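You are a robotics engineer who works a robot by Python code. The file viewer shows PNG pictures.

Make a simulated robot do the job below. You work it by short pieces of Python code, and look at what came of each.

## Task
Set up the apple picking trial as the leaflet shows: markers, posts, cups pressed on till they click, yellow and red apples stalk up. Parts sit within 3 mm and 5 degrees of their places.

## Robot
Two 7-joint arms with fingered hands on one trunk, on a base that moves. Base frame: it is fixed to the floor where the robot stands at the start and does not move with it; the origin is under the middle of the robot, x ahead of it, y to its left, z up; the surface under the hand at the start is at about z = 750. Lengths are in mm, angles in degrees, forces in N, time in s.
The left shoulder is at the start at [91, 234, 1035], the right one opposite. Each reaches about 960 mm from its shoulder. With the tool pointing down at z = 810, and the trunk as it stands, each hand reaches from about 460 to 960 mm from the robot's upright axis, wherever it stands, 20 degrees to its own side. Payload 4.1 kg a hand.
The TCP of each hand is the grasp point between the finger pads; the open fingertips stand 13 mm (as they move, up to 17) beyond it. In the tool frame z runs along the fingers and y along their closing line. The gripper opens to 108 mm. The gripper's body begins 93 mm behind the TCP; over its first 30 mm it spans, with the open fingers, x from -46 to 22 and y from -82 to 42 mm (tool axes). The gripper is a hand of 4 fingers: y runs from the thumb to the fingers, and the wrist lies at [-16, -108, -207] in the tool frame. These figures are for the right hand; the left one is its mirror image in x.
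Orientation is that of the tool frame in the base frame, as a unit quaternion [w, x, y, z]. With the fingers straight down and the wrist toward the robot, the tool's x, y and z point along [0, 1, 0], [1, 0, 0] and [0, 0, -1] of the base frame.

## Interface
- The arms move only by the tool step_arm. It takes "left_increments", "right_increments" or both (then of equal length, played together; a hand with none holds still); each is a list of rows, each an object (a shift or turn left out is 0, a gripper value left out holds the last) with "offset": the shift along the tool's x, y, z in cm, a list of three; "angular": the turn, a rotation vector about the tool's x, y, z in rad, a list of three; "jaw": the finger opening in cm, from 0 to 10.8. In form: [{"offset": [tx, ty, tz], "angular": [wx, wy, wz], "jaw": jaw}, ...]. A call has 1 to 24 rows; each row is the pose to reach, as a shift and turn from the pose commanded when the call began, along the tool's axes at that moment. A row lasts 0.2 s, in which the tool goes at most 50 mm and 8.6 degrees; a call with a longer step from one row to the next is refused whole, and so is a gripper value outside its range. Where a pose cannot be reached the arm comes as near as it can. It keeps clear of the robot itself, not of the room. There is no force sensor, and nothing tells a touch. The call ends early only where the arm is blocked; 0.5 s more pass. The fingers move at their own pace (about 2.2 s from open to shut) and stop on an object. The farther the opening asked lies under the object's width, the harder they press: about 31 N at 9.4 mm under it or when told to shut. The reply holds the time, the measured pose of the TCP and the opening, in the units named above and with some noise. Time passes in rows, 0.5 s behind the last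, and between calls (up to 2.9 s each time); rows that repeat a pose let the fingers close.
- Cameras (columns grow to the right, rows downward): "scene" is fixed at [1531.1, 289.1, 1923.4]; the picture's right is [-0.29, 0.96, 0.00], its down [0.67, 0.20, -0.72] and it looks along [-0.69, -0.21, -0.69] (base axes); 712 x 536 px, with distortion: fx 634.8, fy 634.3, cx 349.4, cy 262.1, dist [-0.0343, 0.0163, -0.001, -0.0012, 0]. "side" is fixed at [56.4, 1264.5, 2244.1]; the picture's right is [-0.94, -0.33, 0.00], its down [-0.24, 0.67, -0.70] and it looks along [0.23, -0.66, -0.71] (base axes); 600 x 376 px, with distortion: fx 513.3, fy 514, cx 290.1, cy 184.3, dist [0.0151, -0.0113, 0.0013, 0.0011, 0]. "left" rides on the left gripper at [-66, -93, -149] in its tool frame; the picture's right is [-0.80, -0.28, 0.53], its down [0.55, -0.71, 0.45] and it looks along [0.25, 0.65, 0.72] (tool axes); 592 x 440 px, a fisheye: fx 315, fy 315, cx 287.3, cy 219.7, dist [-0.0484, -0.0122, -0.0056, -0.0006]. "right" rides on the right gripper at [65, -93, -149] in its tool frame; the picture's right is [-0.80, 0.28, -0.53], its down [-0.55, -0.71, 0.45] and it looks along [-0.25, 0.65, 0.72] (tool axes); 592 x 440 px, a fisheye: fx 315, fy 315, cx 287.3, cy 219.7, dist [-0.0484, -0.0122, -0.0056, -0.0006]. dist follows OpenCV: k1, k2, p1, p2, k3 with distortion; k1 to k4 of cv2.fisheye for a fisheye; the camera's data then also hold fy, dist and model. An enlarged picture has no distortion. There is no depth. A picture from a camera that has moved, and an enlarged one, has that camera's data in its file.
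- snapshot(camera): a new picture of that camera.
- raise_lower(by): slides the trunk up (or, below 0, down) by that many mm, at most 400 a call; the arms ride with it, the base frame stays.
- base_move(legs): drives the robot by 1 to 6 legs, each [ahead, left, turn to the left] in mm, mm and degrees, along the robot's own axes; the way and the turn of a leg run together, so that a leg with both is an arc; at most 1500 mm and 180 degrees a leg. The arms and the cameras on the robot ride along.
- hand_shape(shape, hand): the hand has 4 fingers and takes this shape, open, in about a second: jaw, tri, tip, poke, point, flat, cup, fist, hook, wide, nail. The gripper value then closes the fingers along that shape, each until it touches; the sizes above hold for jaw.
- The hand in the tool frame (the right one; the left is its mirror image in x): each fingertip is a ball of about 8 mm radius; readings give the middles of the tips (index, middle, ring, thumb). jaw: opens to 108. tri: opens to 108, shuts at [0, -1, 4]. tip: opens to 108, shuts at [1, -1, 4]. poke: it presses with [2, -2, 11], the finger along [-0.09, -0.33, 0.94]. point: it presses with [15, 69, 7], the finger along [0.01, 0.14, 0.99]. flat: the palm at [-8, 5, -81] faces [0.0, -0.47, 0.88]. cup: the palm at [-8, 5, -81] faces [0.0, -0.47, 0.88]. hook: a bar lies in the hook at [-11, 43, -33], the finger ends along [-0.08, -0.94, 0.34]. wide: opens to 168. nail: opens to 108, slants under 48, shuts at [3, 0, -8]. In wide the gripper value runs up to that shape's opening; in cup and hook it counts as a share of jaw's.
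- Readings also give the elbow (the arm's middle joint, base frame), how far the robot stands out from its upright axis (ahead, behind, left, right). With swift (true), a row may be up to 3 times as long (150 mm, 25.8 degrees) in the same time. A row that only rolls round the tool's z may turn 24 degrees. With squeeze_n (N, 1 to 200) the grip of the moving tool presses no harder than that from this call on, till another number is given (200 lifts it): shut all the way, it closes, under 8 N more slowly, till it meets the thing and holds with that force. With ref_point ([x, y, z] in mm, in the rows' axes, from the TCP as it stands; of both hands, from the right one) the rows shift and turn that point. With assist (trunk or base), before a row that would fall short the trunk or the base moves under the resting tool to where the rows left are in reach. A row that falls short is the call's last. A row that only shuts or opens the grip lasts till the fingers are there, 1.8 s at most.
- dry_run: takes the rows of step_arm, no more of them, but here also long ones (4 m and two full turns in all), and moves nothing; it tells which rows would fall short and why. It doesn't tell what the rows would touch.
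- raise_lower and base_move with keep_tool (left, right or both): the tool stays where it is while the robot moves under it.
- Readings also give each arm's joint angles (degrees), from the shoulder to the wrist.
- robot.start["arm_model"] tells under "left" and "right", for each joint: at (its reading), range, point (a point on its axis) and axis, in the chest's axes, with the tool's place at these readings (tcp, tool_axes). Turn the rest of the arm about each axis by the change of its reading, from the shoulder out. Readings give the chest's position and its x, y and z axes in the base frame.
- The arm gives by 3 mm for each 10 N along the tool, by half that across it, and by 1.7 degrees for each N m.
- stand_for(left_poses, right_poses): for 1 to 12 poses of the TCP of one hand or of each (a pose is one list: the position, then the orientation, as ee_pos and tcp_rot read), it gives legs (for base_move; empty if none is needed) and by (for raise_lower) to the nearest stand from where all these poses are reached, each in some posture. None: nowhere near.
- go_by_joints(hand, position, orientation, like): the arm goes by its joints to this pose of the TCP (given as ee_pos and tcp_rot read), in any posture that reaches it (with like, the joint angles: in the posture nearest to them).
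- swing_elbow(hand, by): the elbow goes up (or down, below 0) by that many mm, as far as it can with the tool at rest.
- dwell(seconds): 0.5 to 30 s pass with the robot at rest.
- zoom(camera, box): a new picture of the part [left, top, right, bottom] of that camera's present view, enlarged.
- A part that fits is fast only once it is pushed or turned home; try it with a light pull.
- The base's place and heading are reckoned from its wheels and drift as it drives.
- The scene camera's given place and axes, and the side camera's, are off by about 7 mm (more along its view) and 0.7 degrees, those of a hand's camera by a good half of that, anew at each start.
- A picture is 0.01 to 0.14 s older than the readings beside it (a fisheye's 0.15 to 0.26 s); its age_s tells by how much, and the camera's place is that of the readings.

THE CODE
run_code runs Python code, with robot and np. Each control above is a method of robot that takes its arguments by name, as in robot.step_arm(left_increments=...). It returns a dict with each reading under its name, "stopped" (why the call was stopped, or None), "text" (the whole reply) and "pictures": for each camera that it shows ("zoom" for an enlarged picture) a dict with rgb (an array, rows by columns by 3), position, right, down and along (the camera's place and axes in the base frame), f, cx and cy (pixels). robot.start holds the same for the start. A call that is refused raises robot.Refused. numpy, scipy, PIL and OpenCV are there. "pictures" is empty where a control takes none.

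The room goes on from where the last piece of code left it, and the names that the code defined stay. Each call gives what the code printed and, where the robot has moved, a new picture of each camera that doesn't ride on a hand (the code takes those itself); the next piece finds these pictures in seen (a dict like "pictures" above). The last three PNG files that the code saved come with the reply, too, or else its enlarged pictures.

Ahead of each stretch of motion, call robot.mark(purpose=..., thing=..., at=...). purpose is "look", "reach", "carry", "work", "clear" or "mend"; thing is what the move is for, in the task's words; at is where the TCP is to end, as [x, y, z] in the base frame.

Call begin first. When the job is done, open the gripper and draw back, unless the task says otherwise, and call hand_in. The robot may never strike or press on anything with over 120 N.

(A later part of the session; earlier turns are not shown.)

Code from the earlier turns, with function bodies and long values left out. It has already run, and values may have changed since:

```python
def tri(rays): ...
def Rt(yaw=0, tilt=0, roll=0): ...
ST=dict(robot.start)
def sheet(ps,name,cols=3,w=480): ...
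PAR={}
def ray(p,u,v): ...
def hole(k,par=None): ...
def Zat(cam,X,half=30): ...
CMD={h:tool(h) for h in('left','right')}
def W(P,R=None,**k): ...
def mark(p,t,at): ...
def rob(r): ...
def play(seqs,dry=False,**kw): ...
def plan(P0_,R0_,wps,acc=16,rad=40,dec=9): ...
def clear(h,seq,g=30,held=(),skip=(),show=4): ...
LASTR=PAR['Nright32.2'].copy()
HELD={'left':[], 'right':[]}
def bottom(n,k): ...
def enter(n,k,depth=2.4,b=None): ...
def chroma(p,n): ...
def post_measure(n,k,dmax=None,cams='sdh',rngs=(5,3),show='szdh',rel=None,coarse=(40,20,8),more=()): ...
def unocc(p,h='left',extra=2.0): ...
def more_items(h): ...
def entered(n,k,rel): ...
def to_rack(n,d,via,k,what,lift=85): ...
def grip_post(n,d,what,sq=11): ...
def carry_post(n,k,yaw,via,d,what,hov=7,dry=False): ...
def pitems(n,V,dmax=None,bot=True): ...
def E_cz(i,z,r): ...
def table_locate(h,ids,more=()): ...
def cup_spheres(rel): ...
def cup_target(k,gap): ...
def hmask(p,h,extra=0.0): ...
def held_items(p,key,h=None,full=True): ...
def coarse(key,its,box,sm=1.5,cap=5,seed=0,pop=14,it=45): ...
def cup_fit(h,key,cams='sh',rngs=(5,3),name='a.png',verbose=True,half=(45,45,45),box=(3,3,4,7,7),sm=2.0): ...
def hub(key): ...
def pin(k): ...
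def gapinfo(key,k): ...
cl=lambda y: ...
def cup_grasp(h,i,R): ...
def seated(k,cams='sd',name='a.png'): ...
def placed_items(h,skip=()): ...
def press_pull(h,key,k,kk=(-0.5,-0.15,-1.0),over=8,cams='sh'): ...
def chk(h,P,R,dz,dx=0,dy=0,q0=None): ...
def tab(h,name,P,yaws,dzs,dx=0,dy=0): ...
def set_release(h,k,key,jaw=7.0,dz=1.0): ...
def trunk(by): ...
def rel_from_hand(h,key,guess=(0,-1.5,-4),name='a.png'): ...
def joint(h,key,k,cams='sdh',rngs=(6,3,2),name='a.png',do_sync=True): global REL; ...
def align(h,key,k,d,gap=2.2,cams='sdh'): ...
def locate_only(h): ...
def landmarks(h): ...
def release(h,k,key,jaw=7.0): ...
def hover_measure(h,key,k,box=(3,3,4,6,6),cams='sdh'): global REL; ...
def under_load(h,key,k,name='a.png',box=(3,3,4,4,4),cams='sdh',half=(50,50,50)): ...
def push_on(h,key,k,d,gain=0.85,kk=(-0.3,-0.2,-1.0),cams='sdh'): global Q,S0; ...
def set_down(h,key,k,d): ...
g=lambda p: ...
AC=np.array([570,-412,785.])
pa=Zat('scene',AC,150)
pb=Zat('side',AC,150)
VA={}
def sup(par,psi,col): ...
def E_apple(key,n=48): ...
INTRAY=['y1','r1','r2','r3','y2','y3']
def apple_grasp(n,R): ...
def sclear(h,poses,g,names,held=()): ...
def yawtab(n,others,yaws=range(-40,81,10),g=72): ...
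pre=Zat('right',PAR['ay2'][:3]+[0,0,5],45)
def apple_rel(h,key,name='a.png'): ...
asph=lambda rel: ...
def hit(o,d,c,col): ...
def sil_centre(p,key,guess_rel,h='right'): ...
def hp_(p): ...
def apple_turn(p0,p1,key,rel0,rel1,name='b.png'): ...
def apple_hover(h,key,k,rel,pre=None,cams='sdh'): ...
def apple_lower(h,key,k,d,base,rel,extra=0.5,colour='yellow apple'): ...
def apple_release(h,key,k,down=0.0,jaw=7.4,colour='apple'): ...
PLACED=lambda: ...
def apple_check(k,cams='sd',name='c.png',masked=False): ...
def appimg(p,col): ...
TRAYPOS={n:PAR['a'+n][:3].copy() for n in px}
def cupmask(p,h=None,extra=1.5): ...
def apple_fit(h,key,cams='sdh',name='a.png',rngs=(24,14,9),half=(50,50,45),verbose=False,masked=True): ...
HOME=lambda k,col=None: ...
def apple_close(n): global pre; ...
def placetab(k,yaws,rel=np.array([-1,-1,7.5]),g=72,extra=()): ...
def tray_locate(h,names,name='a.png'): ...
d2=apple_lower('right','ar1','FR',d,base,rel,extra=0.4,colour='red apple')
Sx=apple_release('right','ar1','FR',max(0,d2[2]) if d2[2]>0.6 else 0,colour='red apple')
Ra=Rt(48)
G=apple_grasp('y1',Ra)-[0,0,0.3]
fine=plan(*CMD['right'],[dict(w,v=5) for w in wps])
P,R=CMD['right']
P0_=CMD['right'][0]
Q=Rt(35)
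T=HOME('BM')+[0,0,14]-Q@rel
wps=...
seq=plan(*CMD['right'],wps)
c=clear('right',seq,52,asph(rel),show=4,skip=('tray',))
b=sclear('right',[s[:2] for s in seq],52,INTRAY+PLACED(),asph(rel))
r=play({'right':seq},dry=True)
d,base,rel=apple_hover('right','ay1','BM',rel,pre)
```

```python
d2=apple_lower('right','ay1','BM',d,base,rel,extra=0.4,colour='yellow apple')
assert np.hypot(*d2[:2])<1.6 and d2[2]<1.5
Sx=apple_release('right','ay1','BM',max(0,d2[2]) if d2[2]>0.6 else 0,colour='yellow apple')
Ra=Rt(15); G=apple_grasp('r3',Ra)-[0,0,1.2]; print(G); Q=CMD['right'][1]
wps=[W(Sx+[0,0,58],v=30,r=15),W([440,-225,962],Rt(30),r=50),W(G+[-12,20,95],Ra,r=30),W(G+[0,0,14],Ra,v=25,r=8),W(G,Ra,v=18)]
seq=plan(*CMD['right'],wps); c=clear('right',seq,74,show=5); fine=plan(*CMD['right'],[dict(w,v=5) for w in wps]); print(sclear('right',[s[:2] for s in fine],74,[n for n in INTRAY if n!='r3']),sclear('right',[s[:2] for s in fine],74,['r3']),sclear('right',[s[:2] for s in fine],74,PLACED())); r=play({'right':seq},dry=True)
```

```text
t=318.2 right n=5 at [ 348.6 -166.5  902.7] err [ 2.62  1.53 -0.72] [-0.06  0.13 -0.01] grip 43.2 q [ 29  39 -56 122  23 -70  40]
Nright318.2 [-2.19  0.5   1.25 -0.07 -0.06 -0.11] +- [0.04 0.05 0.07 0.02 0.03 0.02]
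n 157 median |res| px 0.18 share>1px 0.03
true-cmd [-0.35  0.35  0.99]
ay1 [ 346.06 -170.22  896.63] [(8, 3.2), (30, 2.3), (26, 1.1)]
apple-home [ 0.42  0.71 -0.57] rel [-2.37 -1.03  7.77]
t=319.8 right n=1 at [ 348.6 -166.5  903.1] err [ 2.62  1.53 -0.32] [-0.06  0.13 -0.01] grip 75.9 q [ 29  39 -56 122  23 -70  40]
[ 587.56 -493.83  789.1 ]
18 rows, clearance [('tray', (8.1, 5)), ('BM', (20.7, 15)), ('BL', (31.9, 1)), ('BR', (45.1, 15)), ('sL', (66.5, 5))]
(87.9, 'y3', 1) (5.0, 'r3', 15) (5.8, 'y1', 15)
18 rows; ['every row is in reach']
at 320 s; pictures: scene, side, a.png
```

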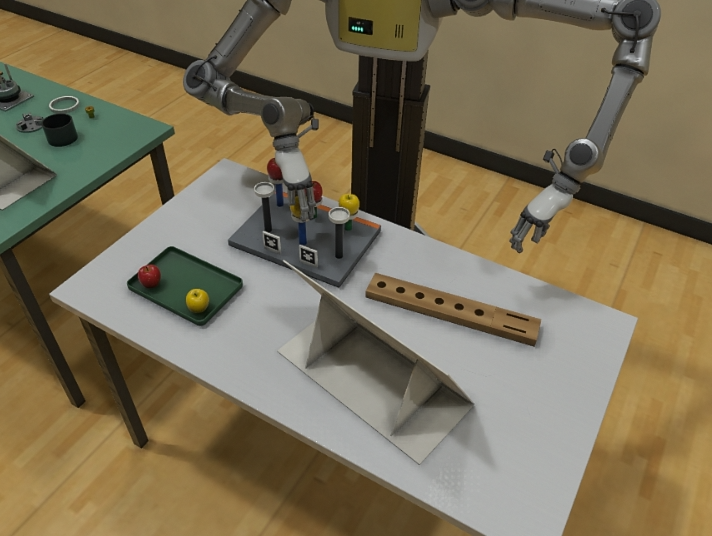

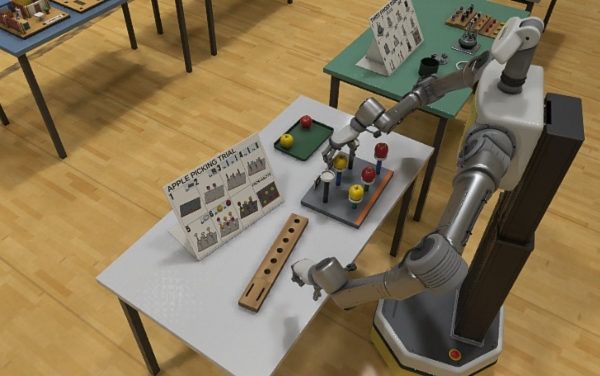

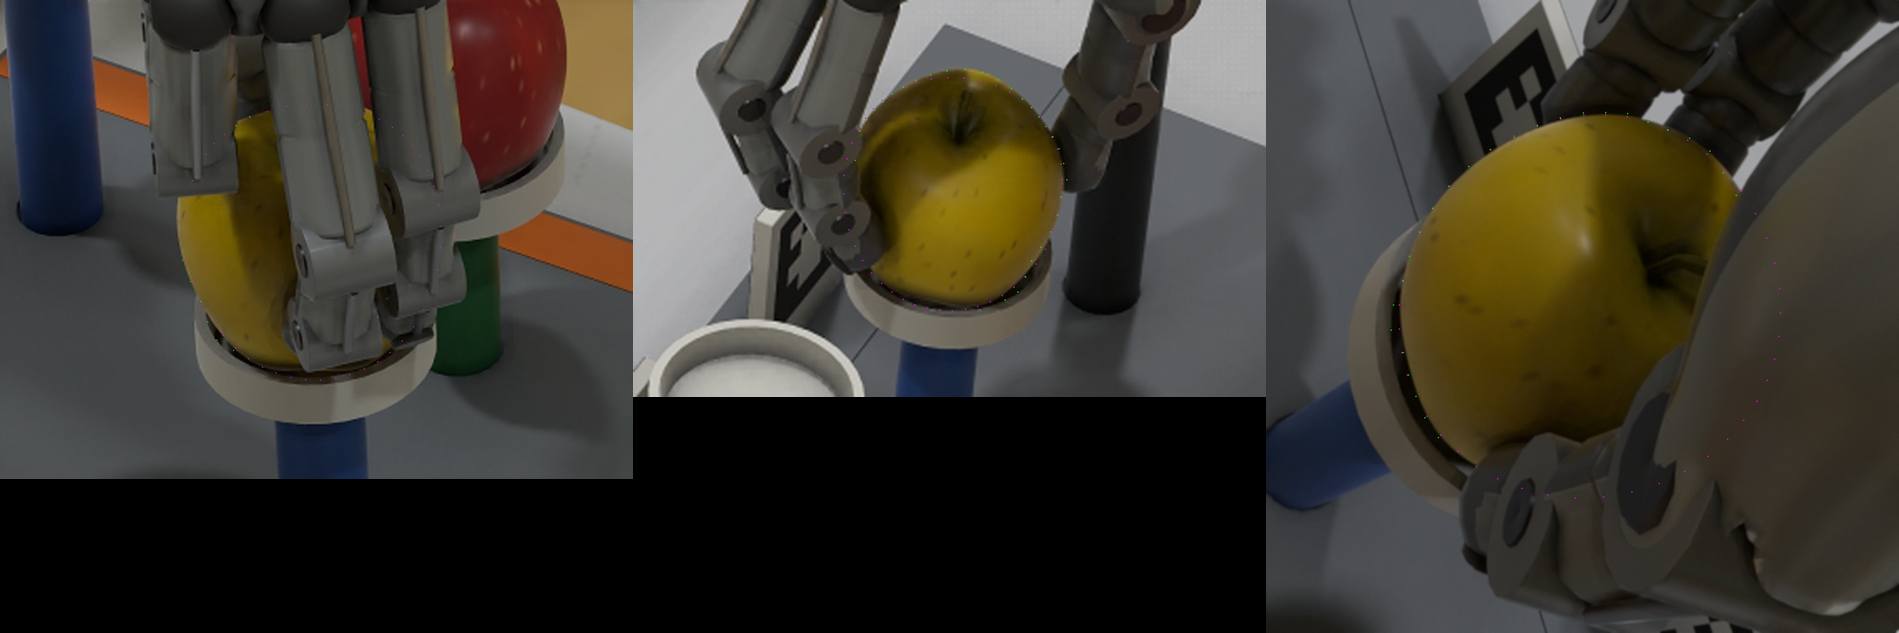

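```python
mark('reach','red apple',G); LASTR[:]=[-3.6,-0.3,0.8,0.06,-0.2,0]; play({'right':seq+[seq[-1]]})
apple_check('BM')
tray_locate('right',['r3']+[n for n in INTRAY if n!='r3'])
P,R=CMD['right']; print('apple in tool',R.T@(PAR['ar3'][:3]-P))
placetab('BL',range(0,71,10))
```

```text
t=324.3 right n=19 at [ 591.6 -491.7  789.1] err [4.04 2.13 0.  ] [-0.32 -0.04 -0.05] grip 76.0 q [ 42  39 -45  52  62 -36  -3]
ay1 [ 345.37 -170.98  896.81] [(39, 4.0), (40, 2.2)]
BM apple-cup [-0.27 -0.05 17.71] apple-hole [-0.74 -0.14]
Nright324.3 [-3.6  -1.39 -0.44  0.06 -0.2   0.  ] +- [0.2  0.15 0.3  0.05 0.05 0.04]
n 76 median |res| px 2.64 share>1px 0.74
true-cmd [ 0.78 -0.04 -0.49] [-0.17 -0.15 -0.02]
apple in tool [-0.53 -2.26  6.31]
BL 0: 70y2,97 m24/19 | 10: 71y2,91 m26/18 | 20: 67y1,85 m26/18 | 30: 60y1,80 m26/18 | 40: 54y1,75 m26/19 | 50: 49y1,72 m27/20 | 60: 45y1,69 m28/21 | 70: 42y1,67 m30/23
at 324 s; pictures: scene, side, c.png, a.png
```

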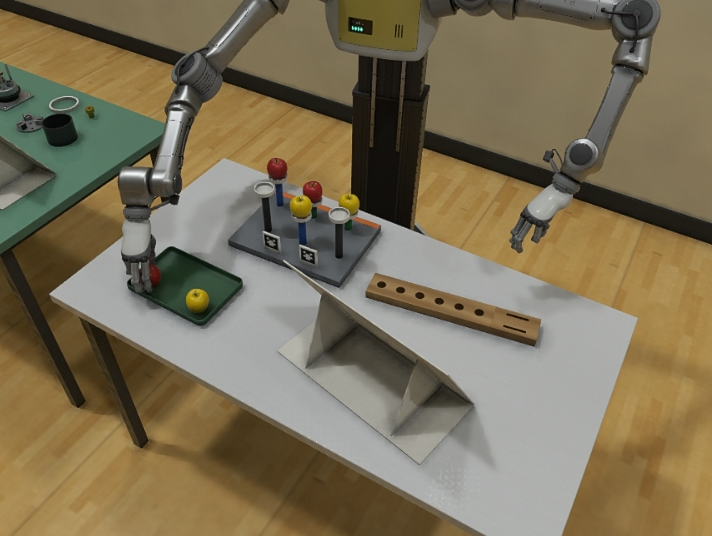

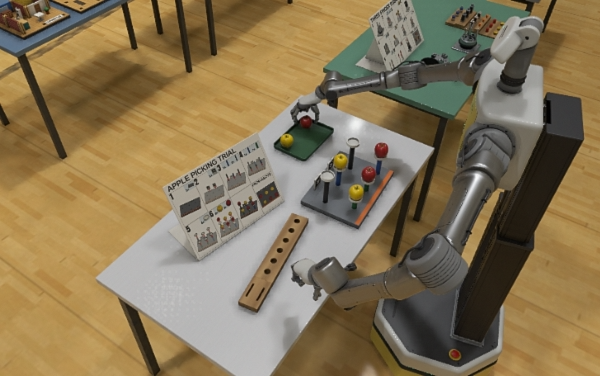

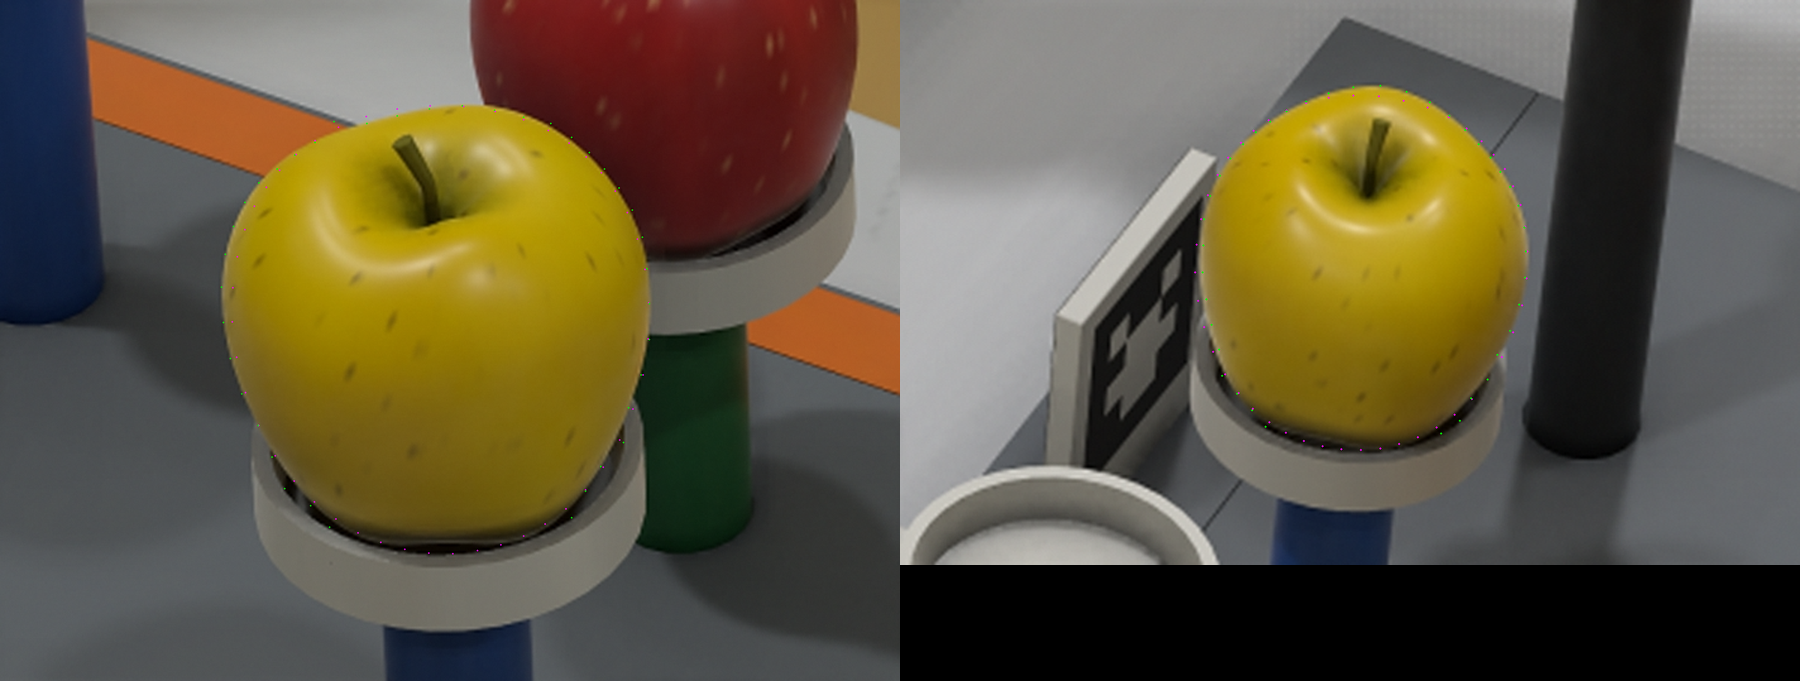

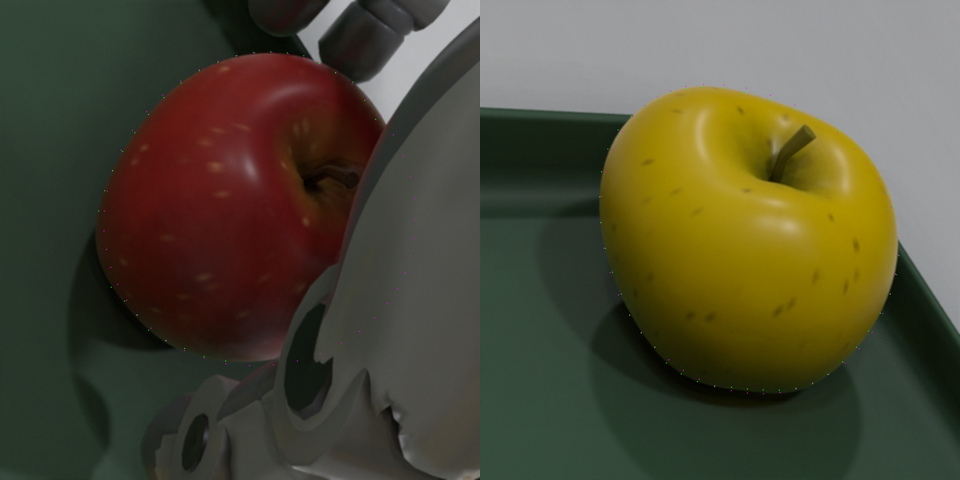

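```python
rel=apple_close('r3'); P0_=CMD['right'][0]
assert 40<ST['right_grip_width']<56
Q=Rt(30); T=HOME('BL')+[0,0,14]-Q@rel
wps=[W(P0_+[0,0,75],v=30,r=25),W([470,-215,975],Rt(24),r=50),W([T[0]+14,T[1]-18,982],Q,r=20,v=40),W(T+[0,0,8],Q,r=6,v=20),W(T,Q,v=15)]
seq=plan(*CMD['right'],wps); c=clear('right',seq,52,asph(rel),show=4,skip=('tray',)); b=sclear('right',[s[:2] for s in seq],52,INTRAY+PLACED(),asph(rel)); print(b); r=play({'right':seq},dry=True)
assert c>0.5 and b[0]>8 and 'every row is in reach' in r['text']
mark('carry','red apple',T); LASTR[:]=[-1.8,0,0.4,0.03,-0.1,0.0]
play({'right':seq+[seq[-1]]})
d,base,rel=apple_hover('right','ar3','BL',rel,pre)
```

```text
t=326.0 right n=1 at [ 591.7 -491.8  789.2] err [3.35 2.07 0.59] [-0.15  0.1  -0.03] grip 49.0 q [ 42  39 -45  52  62 -36  -3]
[[10.2, 27.1, 5.2], [-10.4, 30.2, 4.0], [-27.0, -7.7, -60.2], [-4.3, -38.1, 2.8]]
rel [-0.53 -2.26  6.31] [-1.56 -3.3   6.47]
19 rows, clearance [('BL', (1.5, 25)), ('BM', (78.6, 25)), ('BR', (98.1, 15)), ('sL', (110.0, 25))]
(51.3, 'y1', 24)
19 rows; ['every row is in reach']
t=330.7 right n=20 at [371.3 -58.6 959.9] err [1.99 1.38 1.09] [ 0.27  0.24 -0.  ] grip 44.2 q [ 41  25 -60 117  21 -83  51]
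Nright330.7 [-2.34  0.15  0.84  0.03 -0.05 -0.11] +- [0.04 0.06 0.   0.04 0.05 0.08]
n 56 median |res| px 0.22 share>1px 0.09
true-cmd [0.11 0.54 1.82] [ 0.31  0.08 -0.09]
pred [367.33 -62.4  954.14]
ar3 [367.7  -61.79 952.53] [(14, 1.2), (43, 1.5), (23, 4.2)]
apple-home [ 0.46  1.19 14.19] rel [-1.23 -2.68  8.08] [[10.2, 27.1, 5.2], [-9.3, 29.1, 4.9], [-27.4, -5.3, -71.4], [-3.6, -34.9, 2.8]]
spots 23 of 41 turn in tool deg [1.38 1.28 0.08] axis lean deg [ 2.11 -0.86] shift in hand [-0.62 -1.23  0.44]
base offset [-0.57  1.61]
at 331 s; pictures: scene, side, a.png, b.png
```

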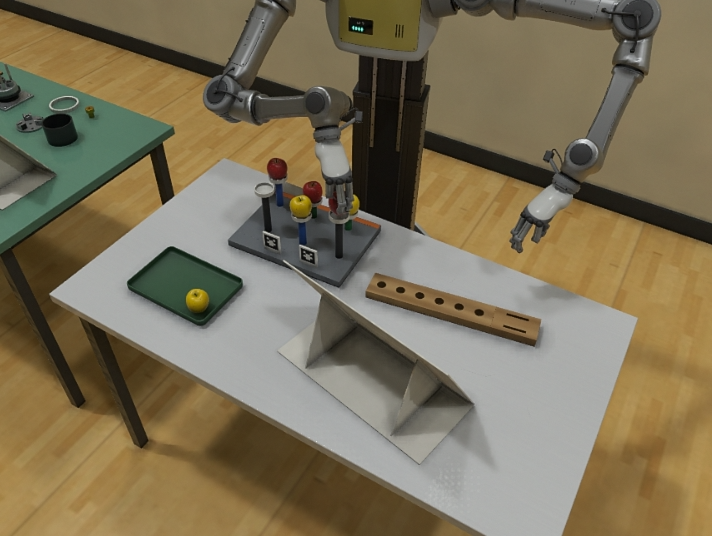

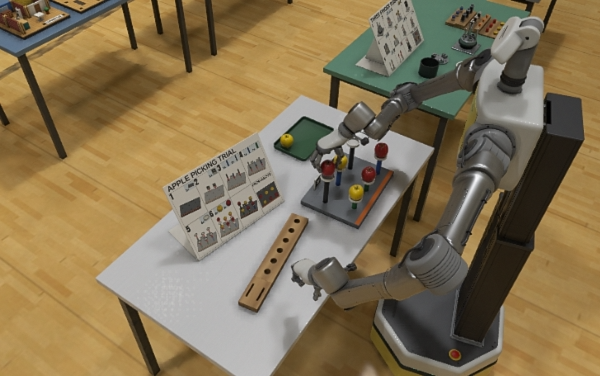

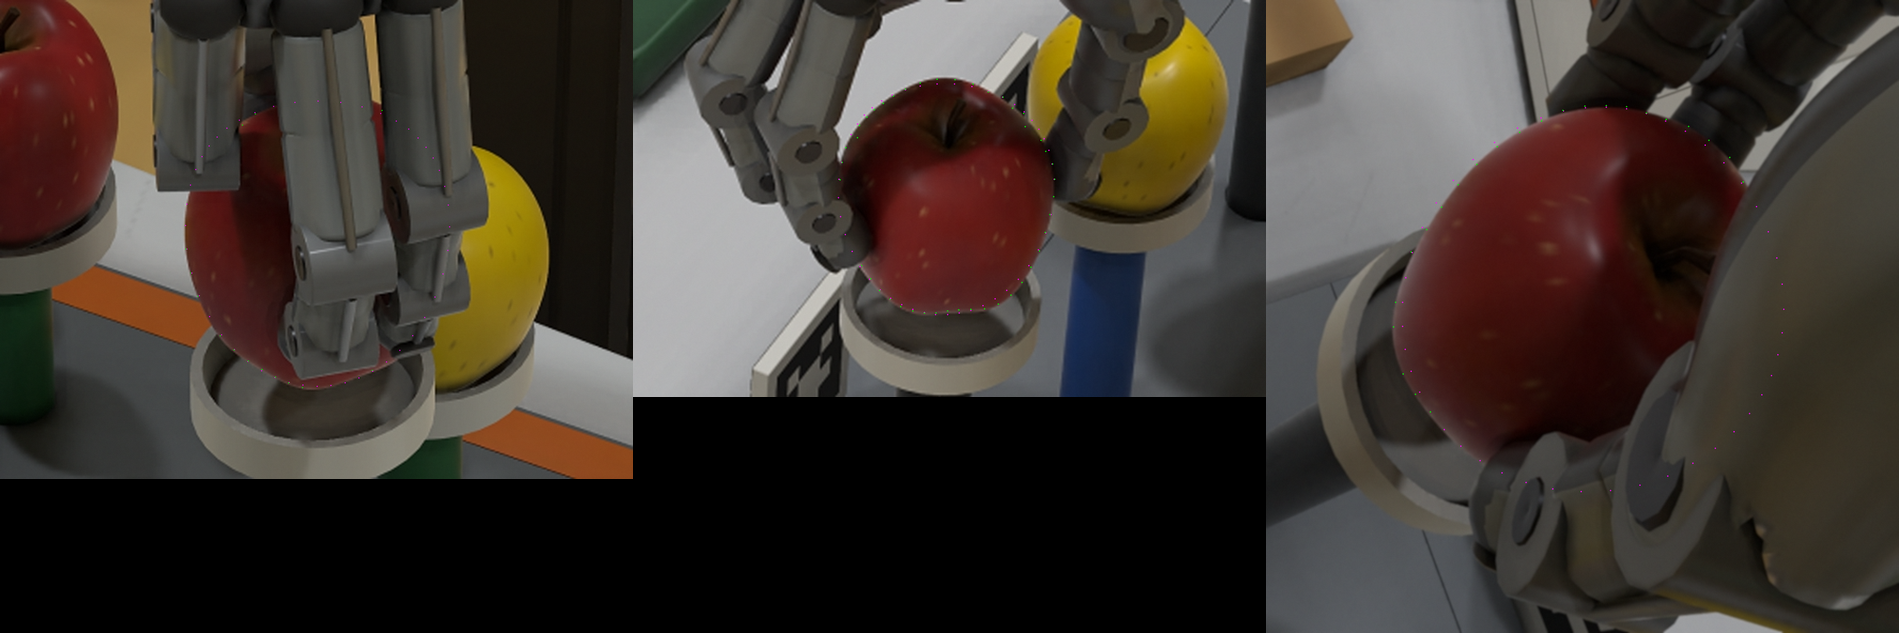

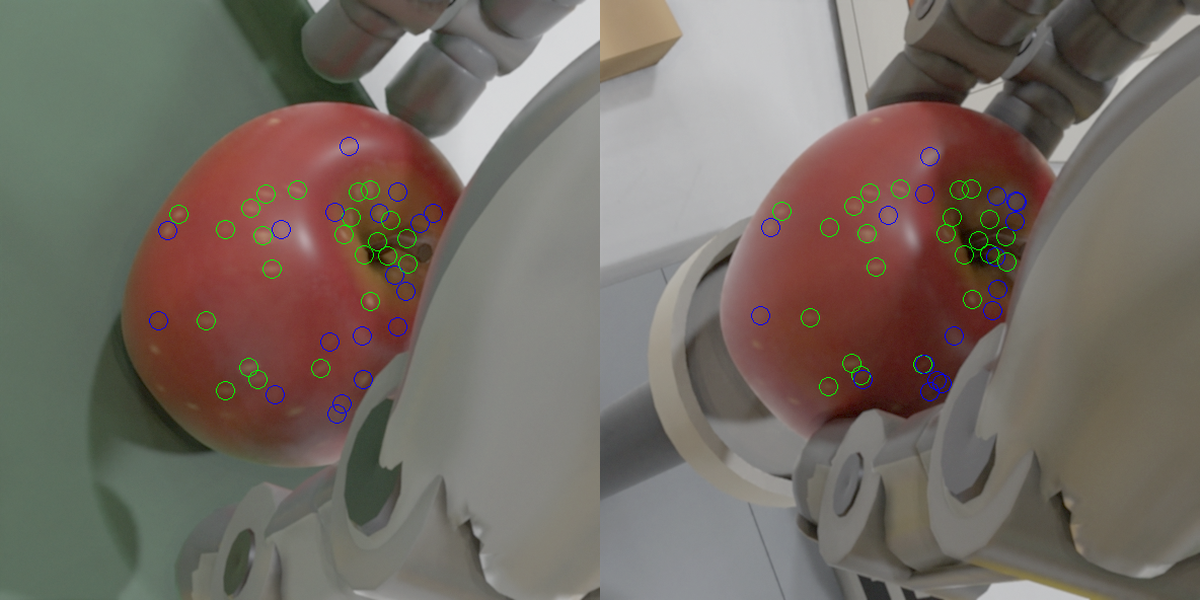

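```python
d2=apple_lower('right','ar3','BL',d,base,rel,extra=0.4,colour='red apple')
assert np.hypot(*d2[:2])<2.0 and d2[2]<1.5
Sx=apple_release('right','ar3','BL',max(0,d2[2]) if d2[2]>0.6 else 0,colour='red apple')
Ra=Rt(18); G=apple_grasp('y3',Ra)-[0,0,0.3]; print(G); Q=CMD['right'][1]
wps=[W(Sx+[0,0,58],v=30,r=15),W([450,-150,1000],Rt(26),r=50),W(G+[-25,15,110],Ra,r=35),W(G+[0,0,40],Ra,v=35,r=15),W(G+[0,0,14],Ra,v=25,r=8),W(G,Ra,v=18)]
seq=plan(*CMD['right'],wps); c=clear('right',seq,74,show=5); fine=plan(*CMD['right'],[dict(w,v=5) for w in wps]); print(sclear('right',[s[:2] for s in fine],74,['y3']),sclear('right',[s[:2] for s in fine],74,PLACED())); r=play({'right':seq},dry=True)
```

```text
t=332.9 right n=5 at [372.6 -61.1 944.6] err [ 2.55 -0.24 -1.43] [-0.   -0.    0.09] grip 44.0 q [ 40  25 -61 116  20 -81  51]
Nright332.9 [-2.58  0.3   0.67  0.03 -0.05 -0.12] +- [1.3  0.83 2.59 0.06 0.06 0.06]
n 6 median |res| px 0.04 share>1px 0.0
true-cmd [0.19 0.48 0.13]
ar3 [368.62 -62.84 938.02] [(9, 2.1), (43, 2.3), (26, 4.0)]
apple-home [ 1.38  0.14 -0.31] rel [-1.36 -2.64  8.13]
t=334.5 right n=1 at [372.8 -61.1 944.7] err [ 2.75 -0.24 -1.33] [-0.04  0.16  0.09] grip 77.5 q [ 40  25 -61 116  20 -81  51]
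[ 627.28 -342.97  786.96]
17 rows, clearance [('tray', (6.0, 5)), ('BL', (21.7, 15)), ('BM', (82.6, 15)), ('leaf', (99.5, 1)), ('FL', (109.7, 15))]
(5.0, 'y3', 15) (4.8, 'r3', 15)
17 rows; ['every row is in reach']
at 335 s; pictures: scene, side, a.png
```

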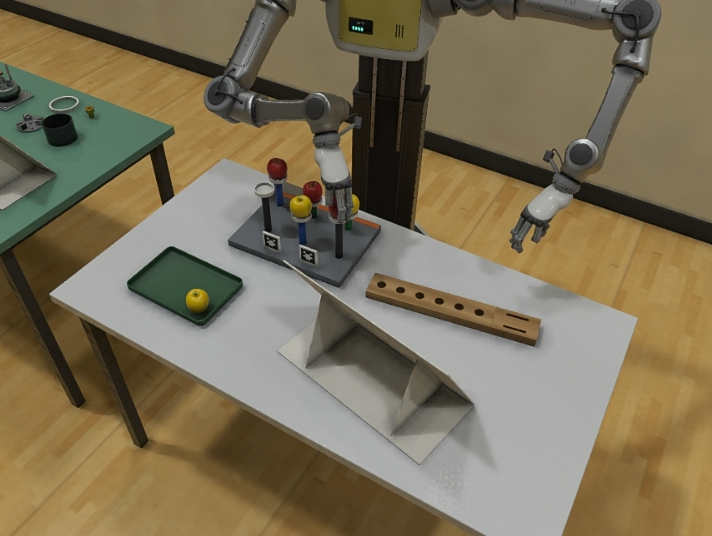

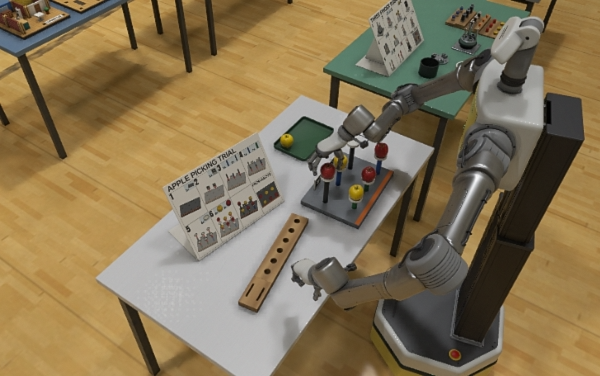

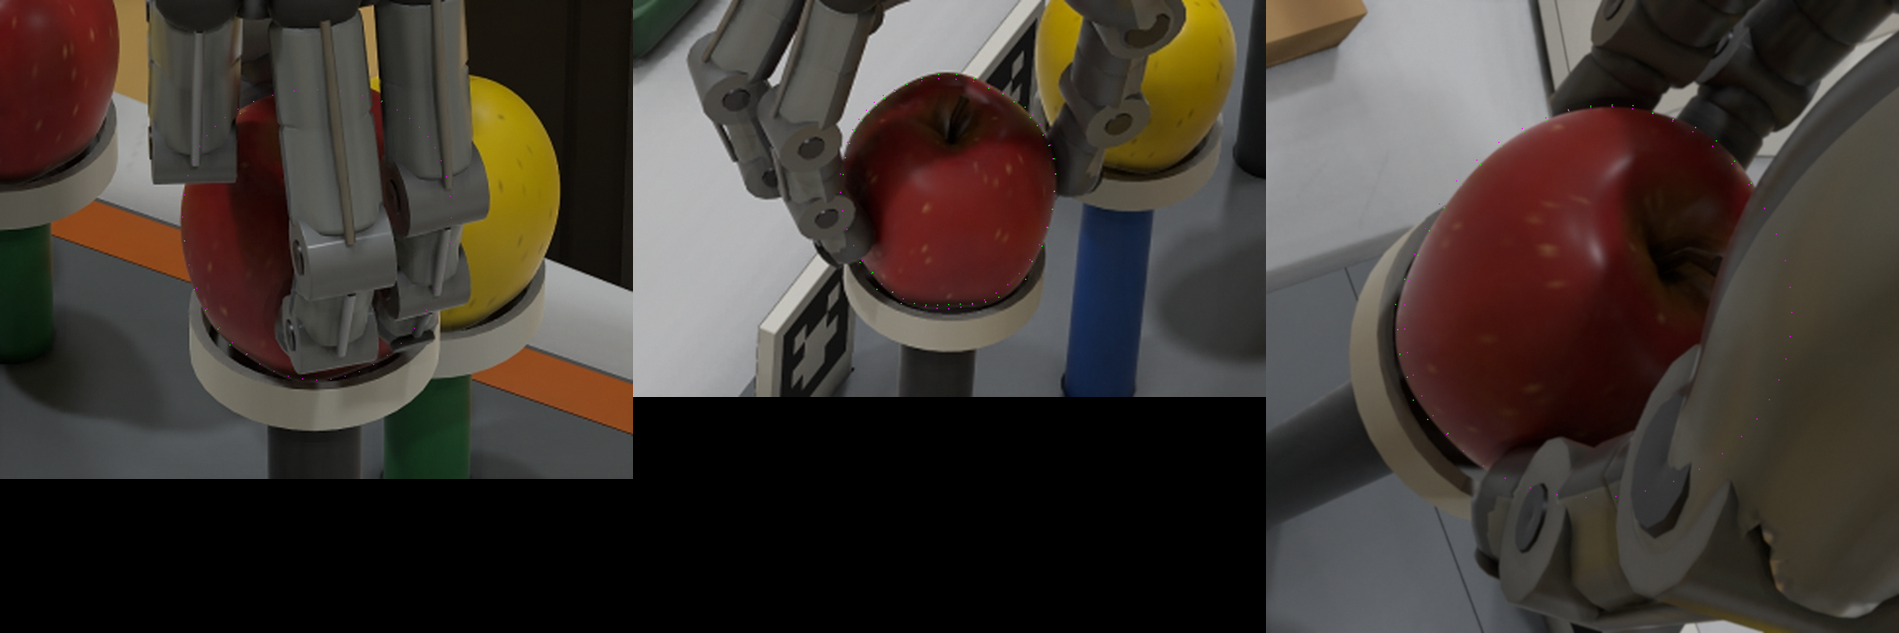

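```python
apple_check('BL',masked=True,name='b.png')
assert np.hypot(*(PAR['ar3'][:2]-hole('BL')[:2]))<2.0
mark('reach','yellow apple',G); LASTR[:]=[-3.8,-0.6,0.3,0.06,-0.2,0]; play({'right':seq+[seq[-1]]})
apple_check('BL')
tray_locate('right',['y3'])
P,R=CMD['right']; print('apple in tool',R.T@(PAR['ay3'][:3]-P))
placetab('BR',range(20,81,10),rel=np.array([-1,-1,6.]))
```

```text
ar3 [367.15 -62.16 936.77] [(9, 1.4), (39, 1.0)]
BL apple-cup [-0.09  0.82 17.54] apple-hole [-0.36  0.78]
t=339.1 right n=18 at [ 630.4 -341.8  786. ] err [ 3.12  1.17 -0.96] [-0.09  0.07  0.07] grip 77.5 q [ 48  26 -49  46  51 -36   7]
ar3 [367.25 -62.36 936.8 ] [(31, 2.0), (40, 1.0)]
BL apple-cup [ 0.02  0.62 17.57] apple-hole [-0.26  0.59]
Nright339.1 [-0.91 -1.43 -0.57  0.06 -0.2   0.  ] +- [0.43 0.15 0.72 0.05 0.05 0.05]
n 31 median |res| px 1.49 share>1px 0.68
true-cmd [ 0.98 -0.14 -0.42] [ 0.01 -0.15  0.03]
apple in tool [-0.36 -2.4   5.28]
BR 20: 44r1,68 m10/1 | 30: 48r1,70 m11/3 | 40: 44y1,67 m12/4 | 50: 40y1,64 m14/6 | 60: 38y1,63 m15/8 | 70: 38y1,63 m17/11 | 80: 35y1,64 m33/35
at 339 s; pictures: scene, side, b.png, c.png, a.png
```

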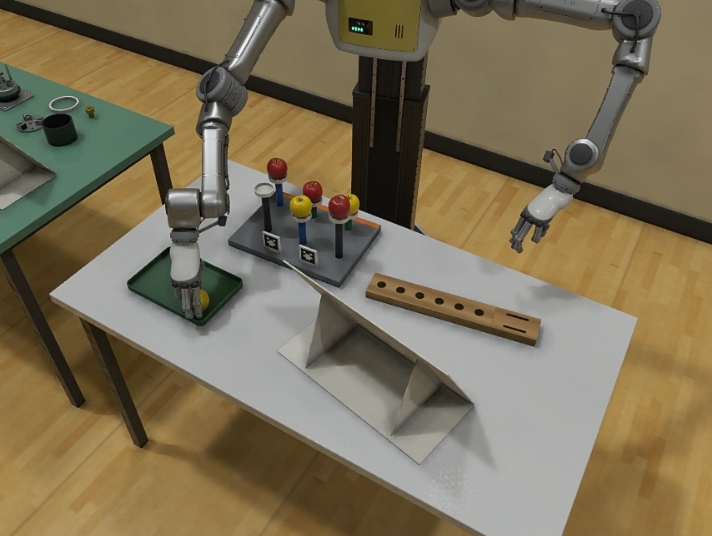

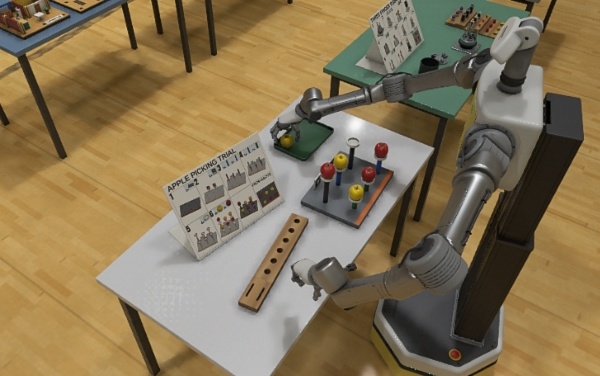

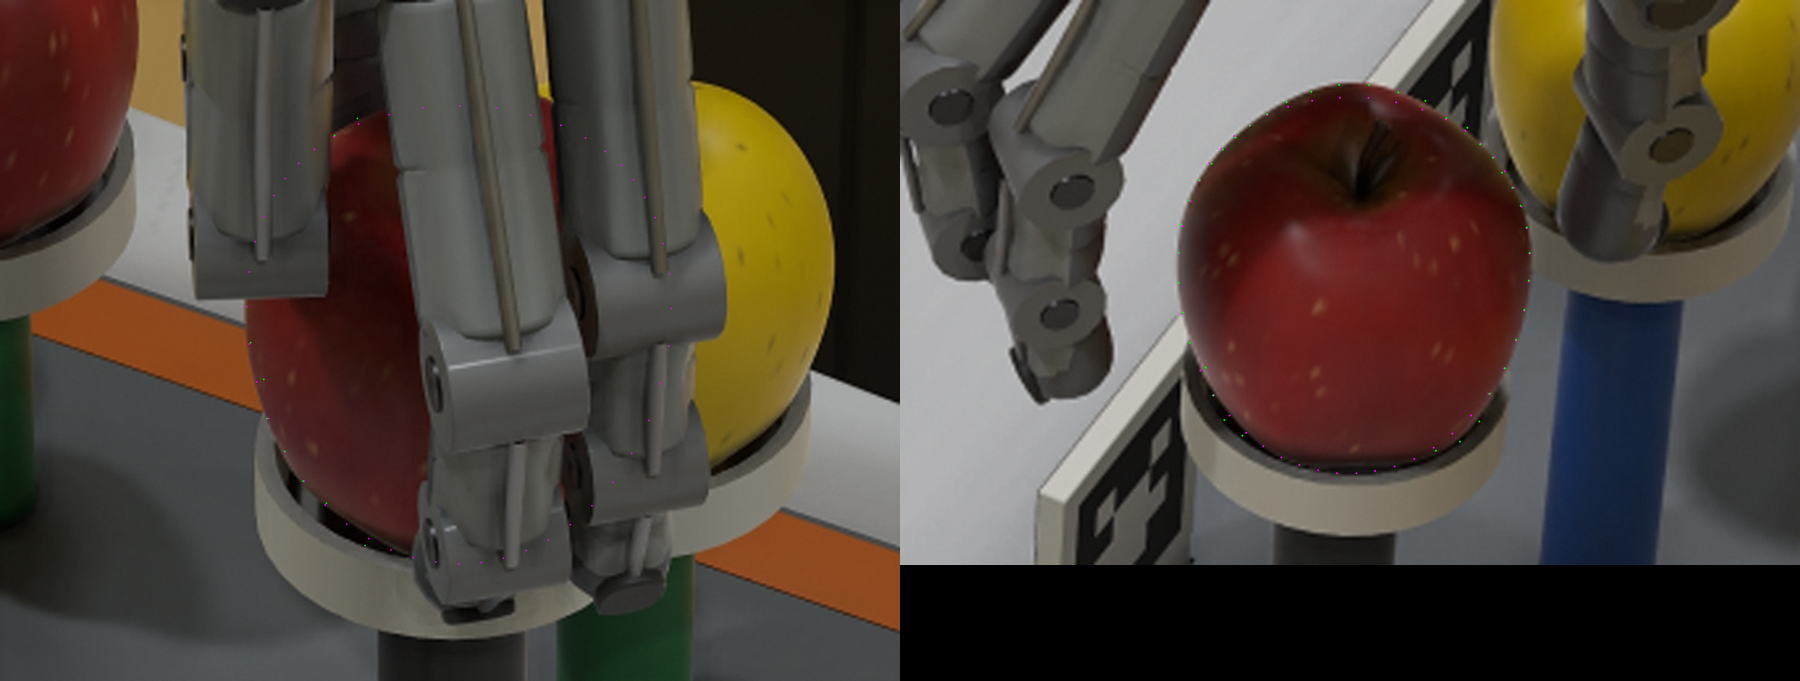

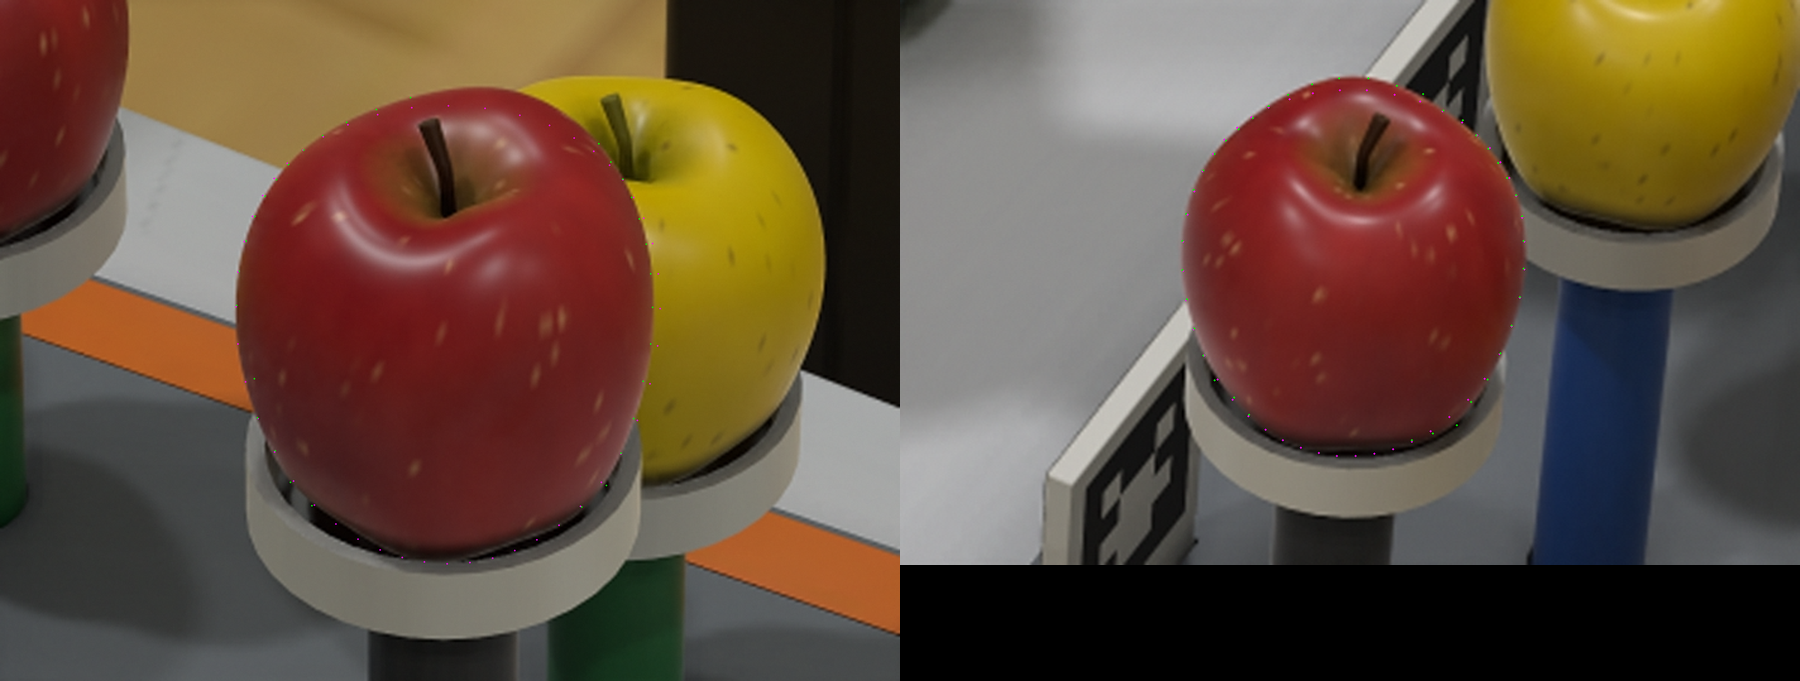

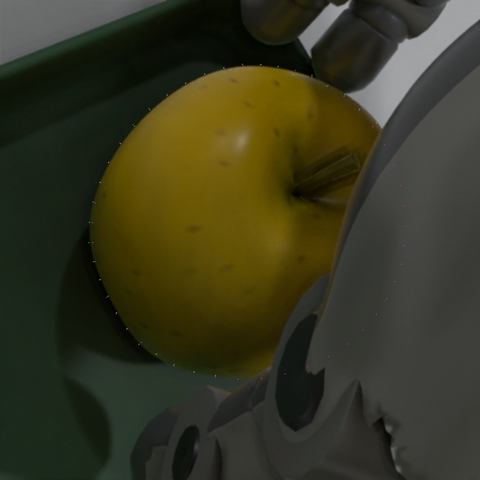

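```python
rel=apple_close('y3'); P0_=CMD['right'][0]
assert 40<ST['right_grip_width']<56
Q=Rt(48); T=HOME('BR')+[0,0,14]-Q@rel
wps=[W(P0_+[0,0,70],v=30,r=25),W([450,-312,972],Rt(38),r=50),W([T[0]+20,T[1]-5,979],Q,r=20,v=40),W(T+[0,0,8],Q,r=6,v=20),W(T,Q,v=15)]
seq=plan(*CMD['right'],wps); c=clear('right',seq,52,asph(rel),show=4,skip=('tray',)); b=sclear('right',[s[:2] for s in seq],52,INTRAY+PLACED(),asph(rel)); print(b); r=play({'right':seq},dry=True)
assert c>0.3 and b[0]>8 and 'every row is in reach' in r['text']
mark('carry','yellow apple',T); LASTR[:]=[-2.5,-0.2,0.6,0.09,-0.2,-0.03]
play({'right':seq+[seq[-1]]})
d,base,rel=apple_hover('right','ay3','BR',rel,pre)
```

```text
t=340.8 right n=1 at [ 630.8 -341.8  786.3] err [ 2.55  1.3  -0.25] [-0.24  0.03  0.2 ] grip 54.0 q [ 48  26 -49  46  51 -36   7]
[[9.2, 34.9, 4.6], [-10.0, 30.9, 4.8], [-27.2, -8.2, -59.5], [-3.9, -36.5, 3.2]]
rel [-0.36 -2.4   5.28] [-0.26 -2.66  5.47]
15 rows, clearance [('BR', (0.5, 25)), ('BM', (79.7, 0)), ('FR', (85.8, 24)), ('sR', (109.6, 25))]
(53.8, 'y1', 0)
15 rows; ['every row is in reach']
t=345.3 right n=16 at [ 329.1 -274.2  956.3] err [ 3.17  2.02 -0.37] [-0.39  0.27 -0.45] grip 0.0 q [ 26  59 -47 132  46 -60  22]
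Nright345.3 [-2.97 -0.9   0.82  0.14 -0.14  0.04] +- [0.3  0.1  0.67 0.11 0.11 0.1 ]
n 45 median |res| px 0.25 share>1px 0.09
true-cmd [0.43 0.22 0.69] [-0.29  0.21 -0.28]
pred [ 324.74 -278.17  951.9 ]
ay3 [ 324.68 -278.72  953.63] [(5, 1.8)]
apple-home [ 0.34 -0.34 16.44] rel [-0.58 -3.12  3.74] [[8.9, 3.2, 4.2], [-9.2, 1.5, 2.7], [-27.1, -4.6, -71.2], [1.6, -5.0, 3.4]]
spots 3 of 12 turn in tool deg [ 1.3  -2.38  9.79] axis lean deg [-0.32  2.98] shift in hand [-1.17 -0.27 -0.34]
base offset [ 0.5 -1.8]
at 345 s; pictures: scene, side, a.png, b.png
```

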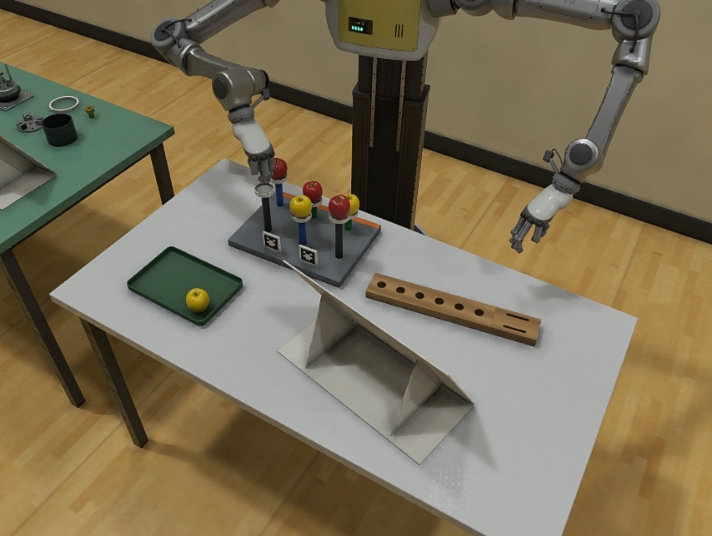

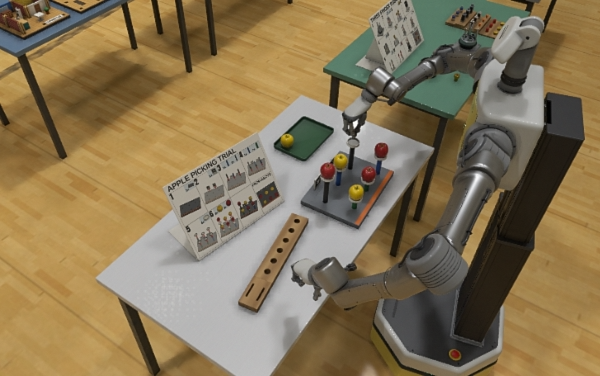

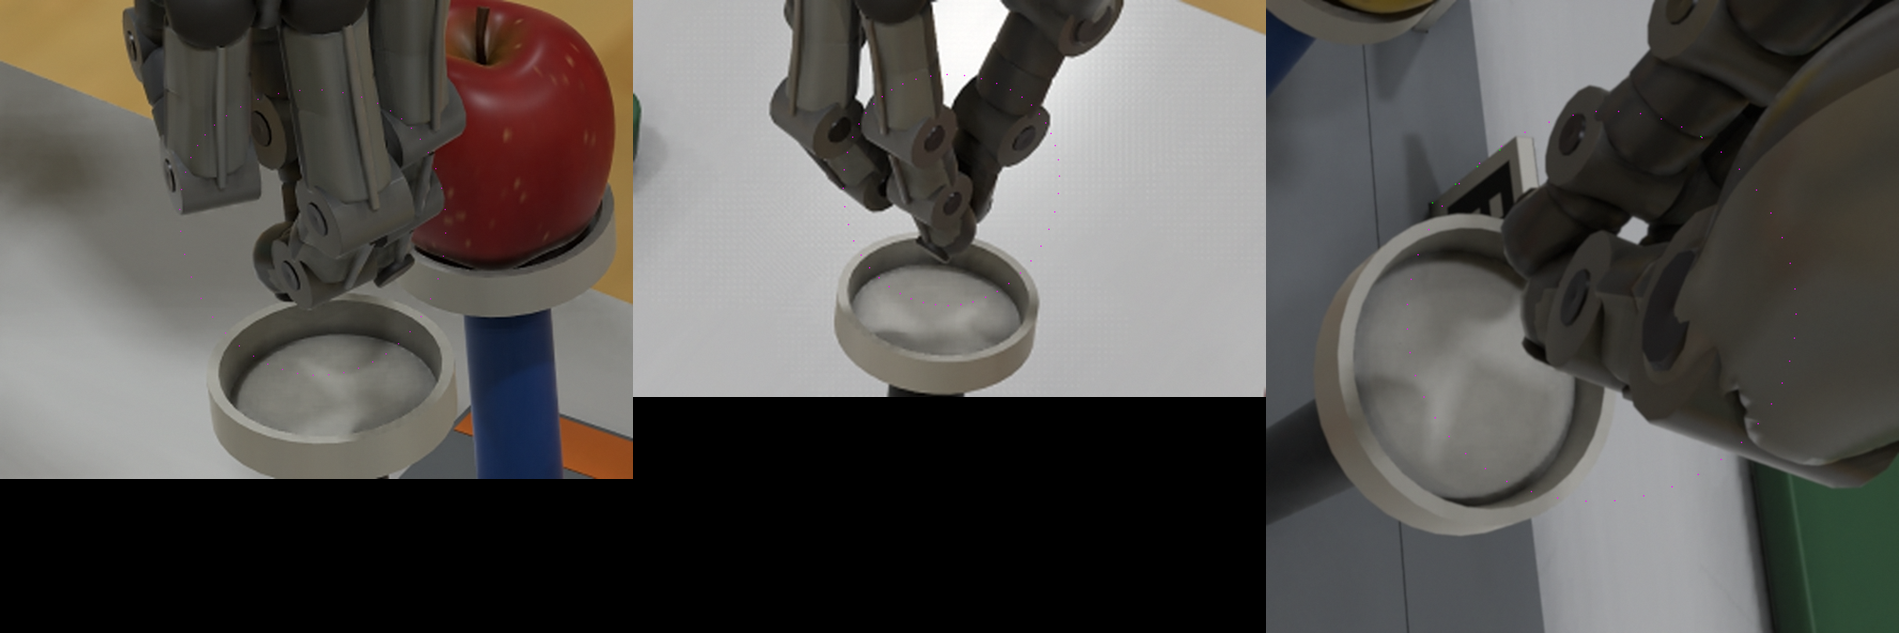

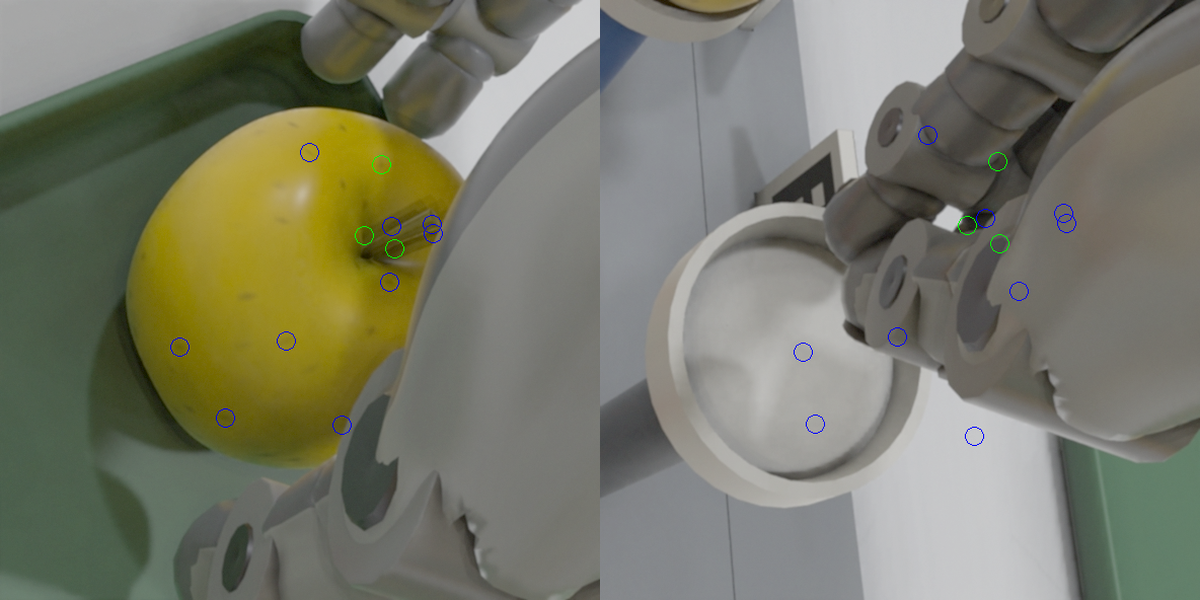

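```python
HELD['right']=[]; INTRAY.append('y3'); PAR['ay3'][:3]=TRAYPOS['y3']
V=apple_fit('right','ay3','sd',masked=False,half=(45,45,45),name='a.png'); print('moved',PAR['ay3'][:3]-TRAYPOS['y3'])
sheet([VA['y3'][0],V['s'],VA['y3'][1],V['d']],'b.png',2,800)
qa=Zat('scene',AC,150); qb=Zat('side',AC,150)
# tray rim height from the corners in both views
for u,v in(((880,935),(262,488)),((1255,545),(608,648)),((608,246),(928,318))):
    print(tri([ray(pa,u[0]/2,u[1]/2),ray(pb,v[0]/2,v[1]/2)]))
sheet([pa,qa],'c.png',2,900)
```

```text
ay3 [ 624.8  -344.52  781.21] [(48, 2.1), (48, 1.4)]
moved [-1.3  -0.33 -0.05]
(array([ 677.04, -313.47,  771.07]), [1.9710624088391304, 1.9710624088389999])
(array([ 519.2 , -272.44,  772.84]), [0.2723692953255, 0.2723692953256777])
(array([ 458.93, -504.35,  772.53]), [0.355941709327702, 0.3559417093278266])
at 345 s; pictures: a.png, b.png, c.png
```

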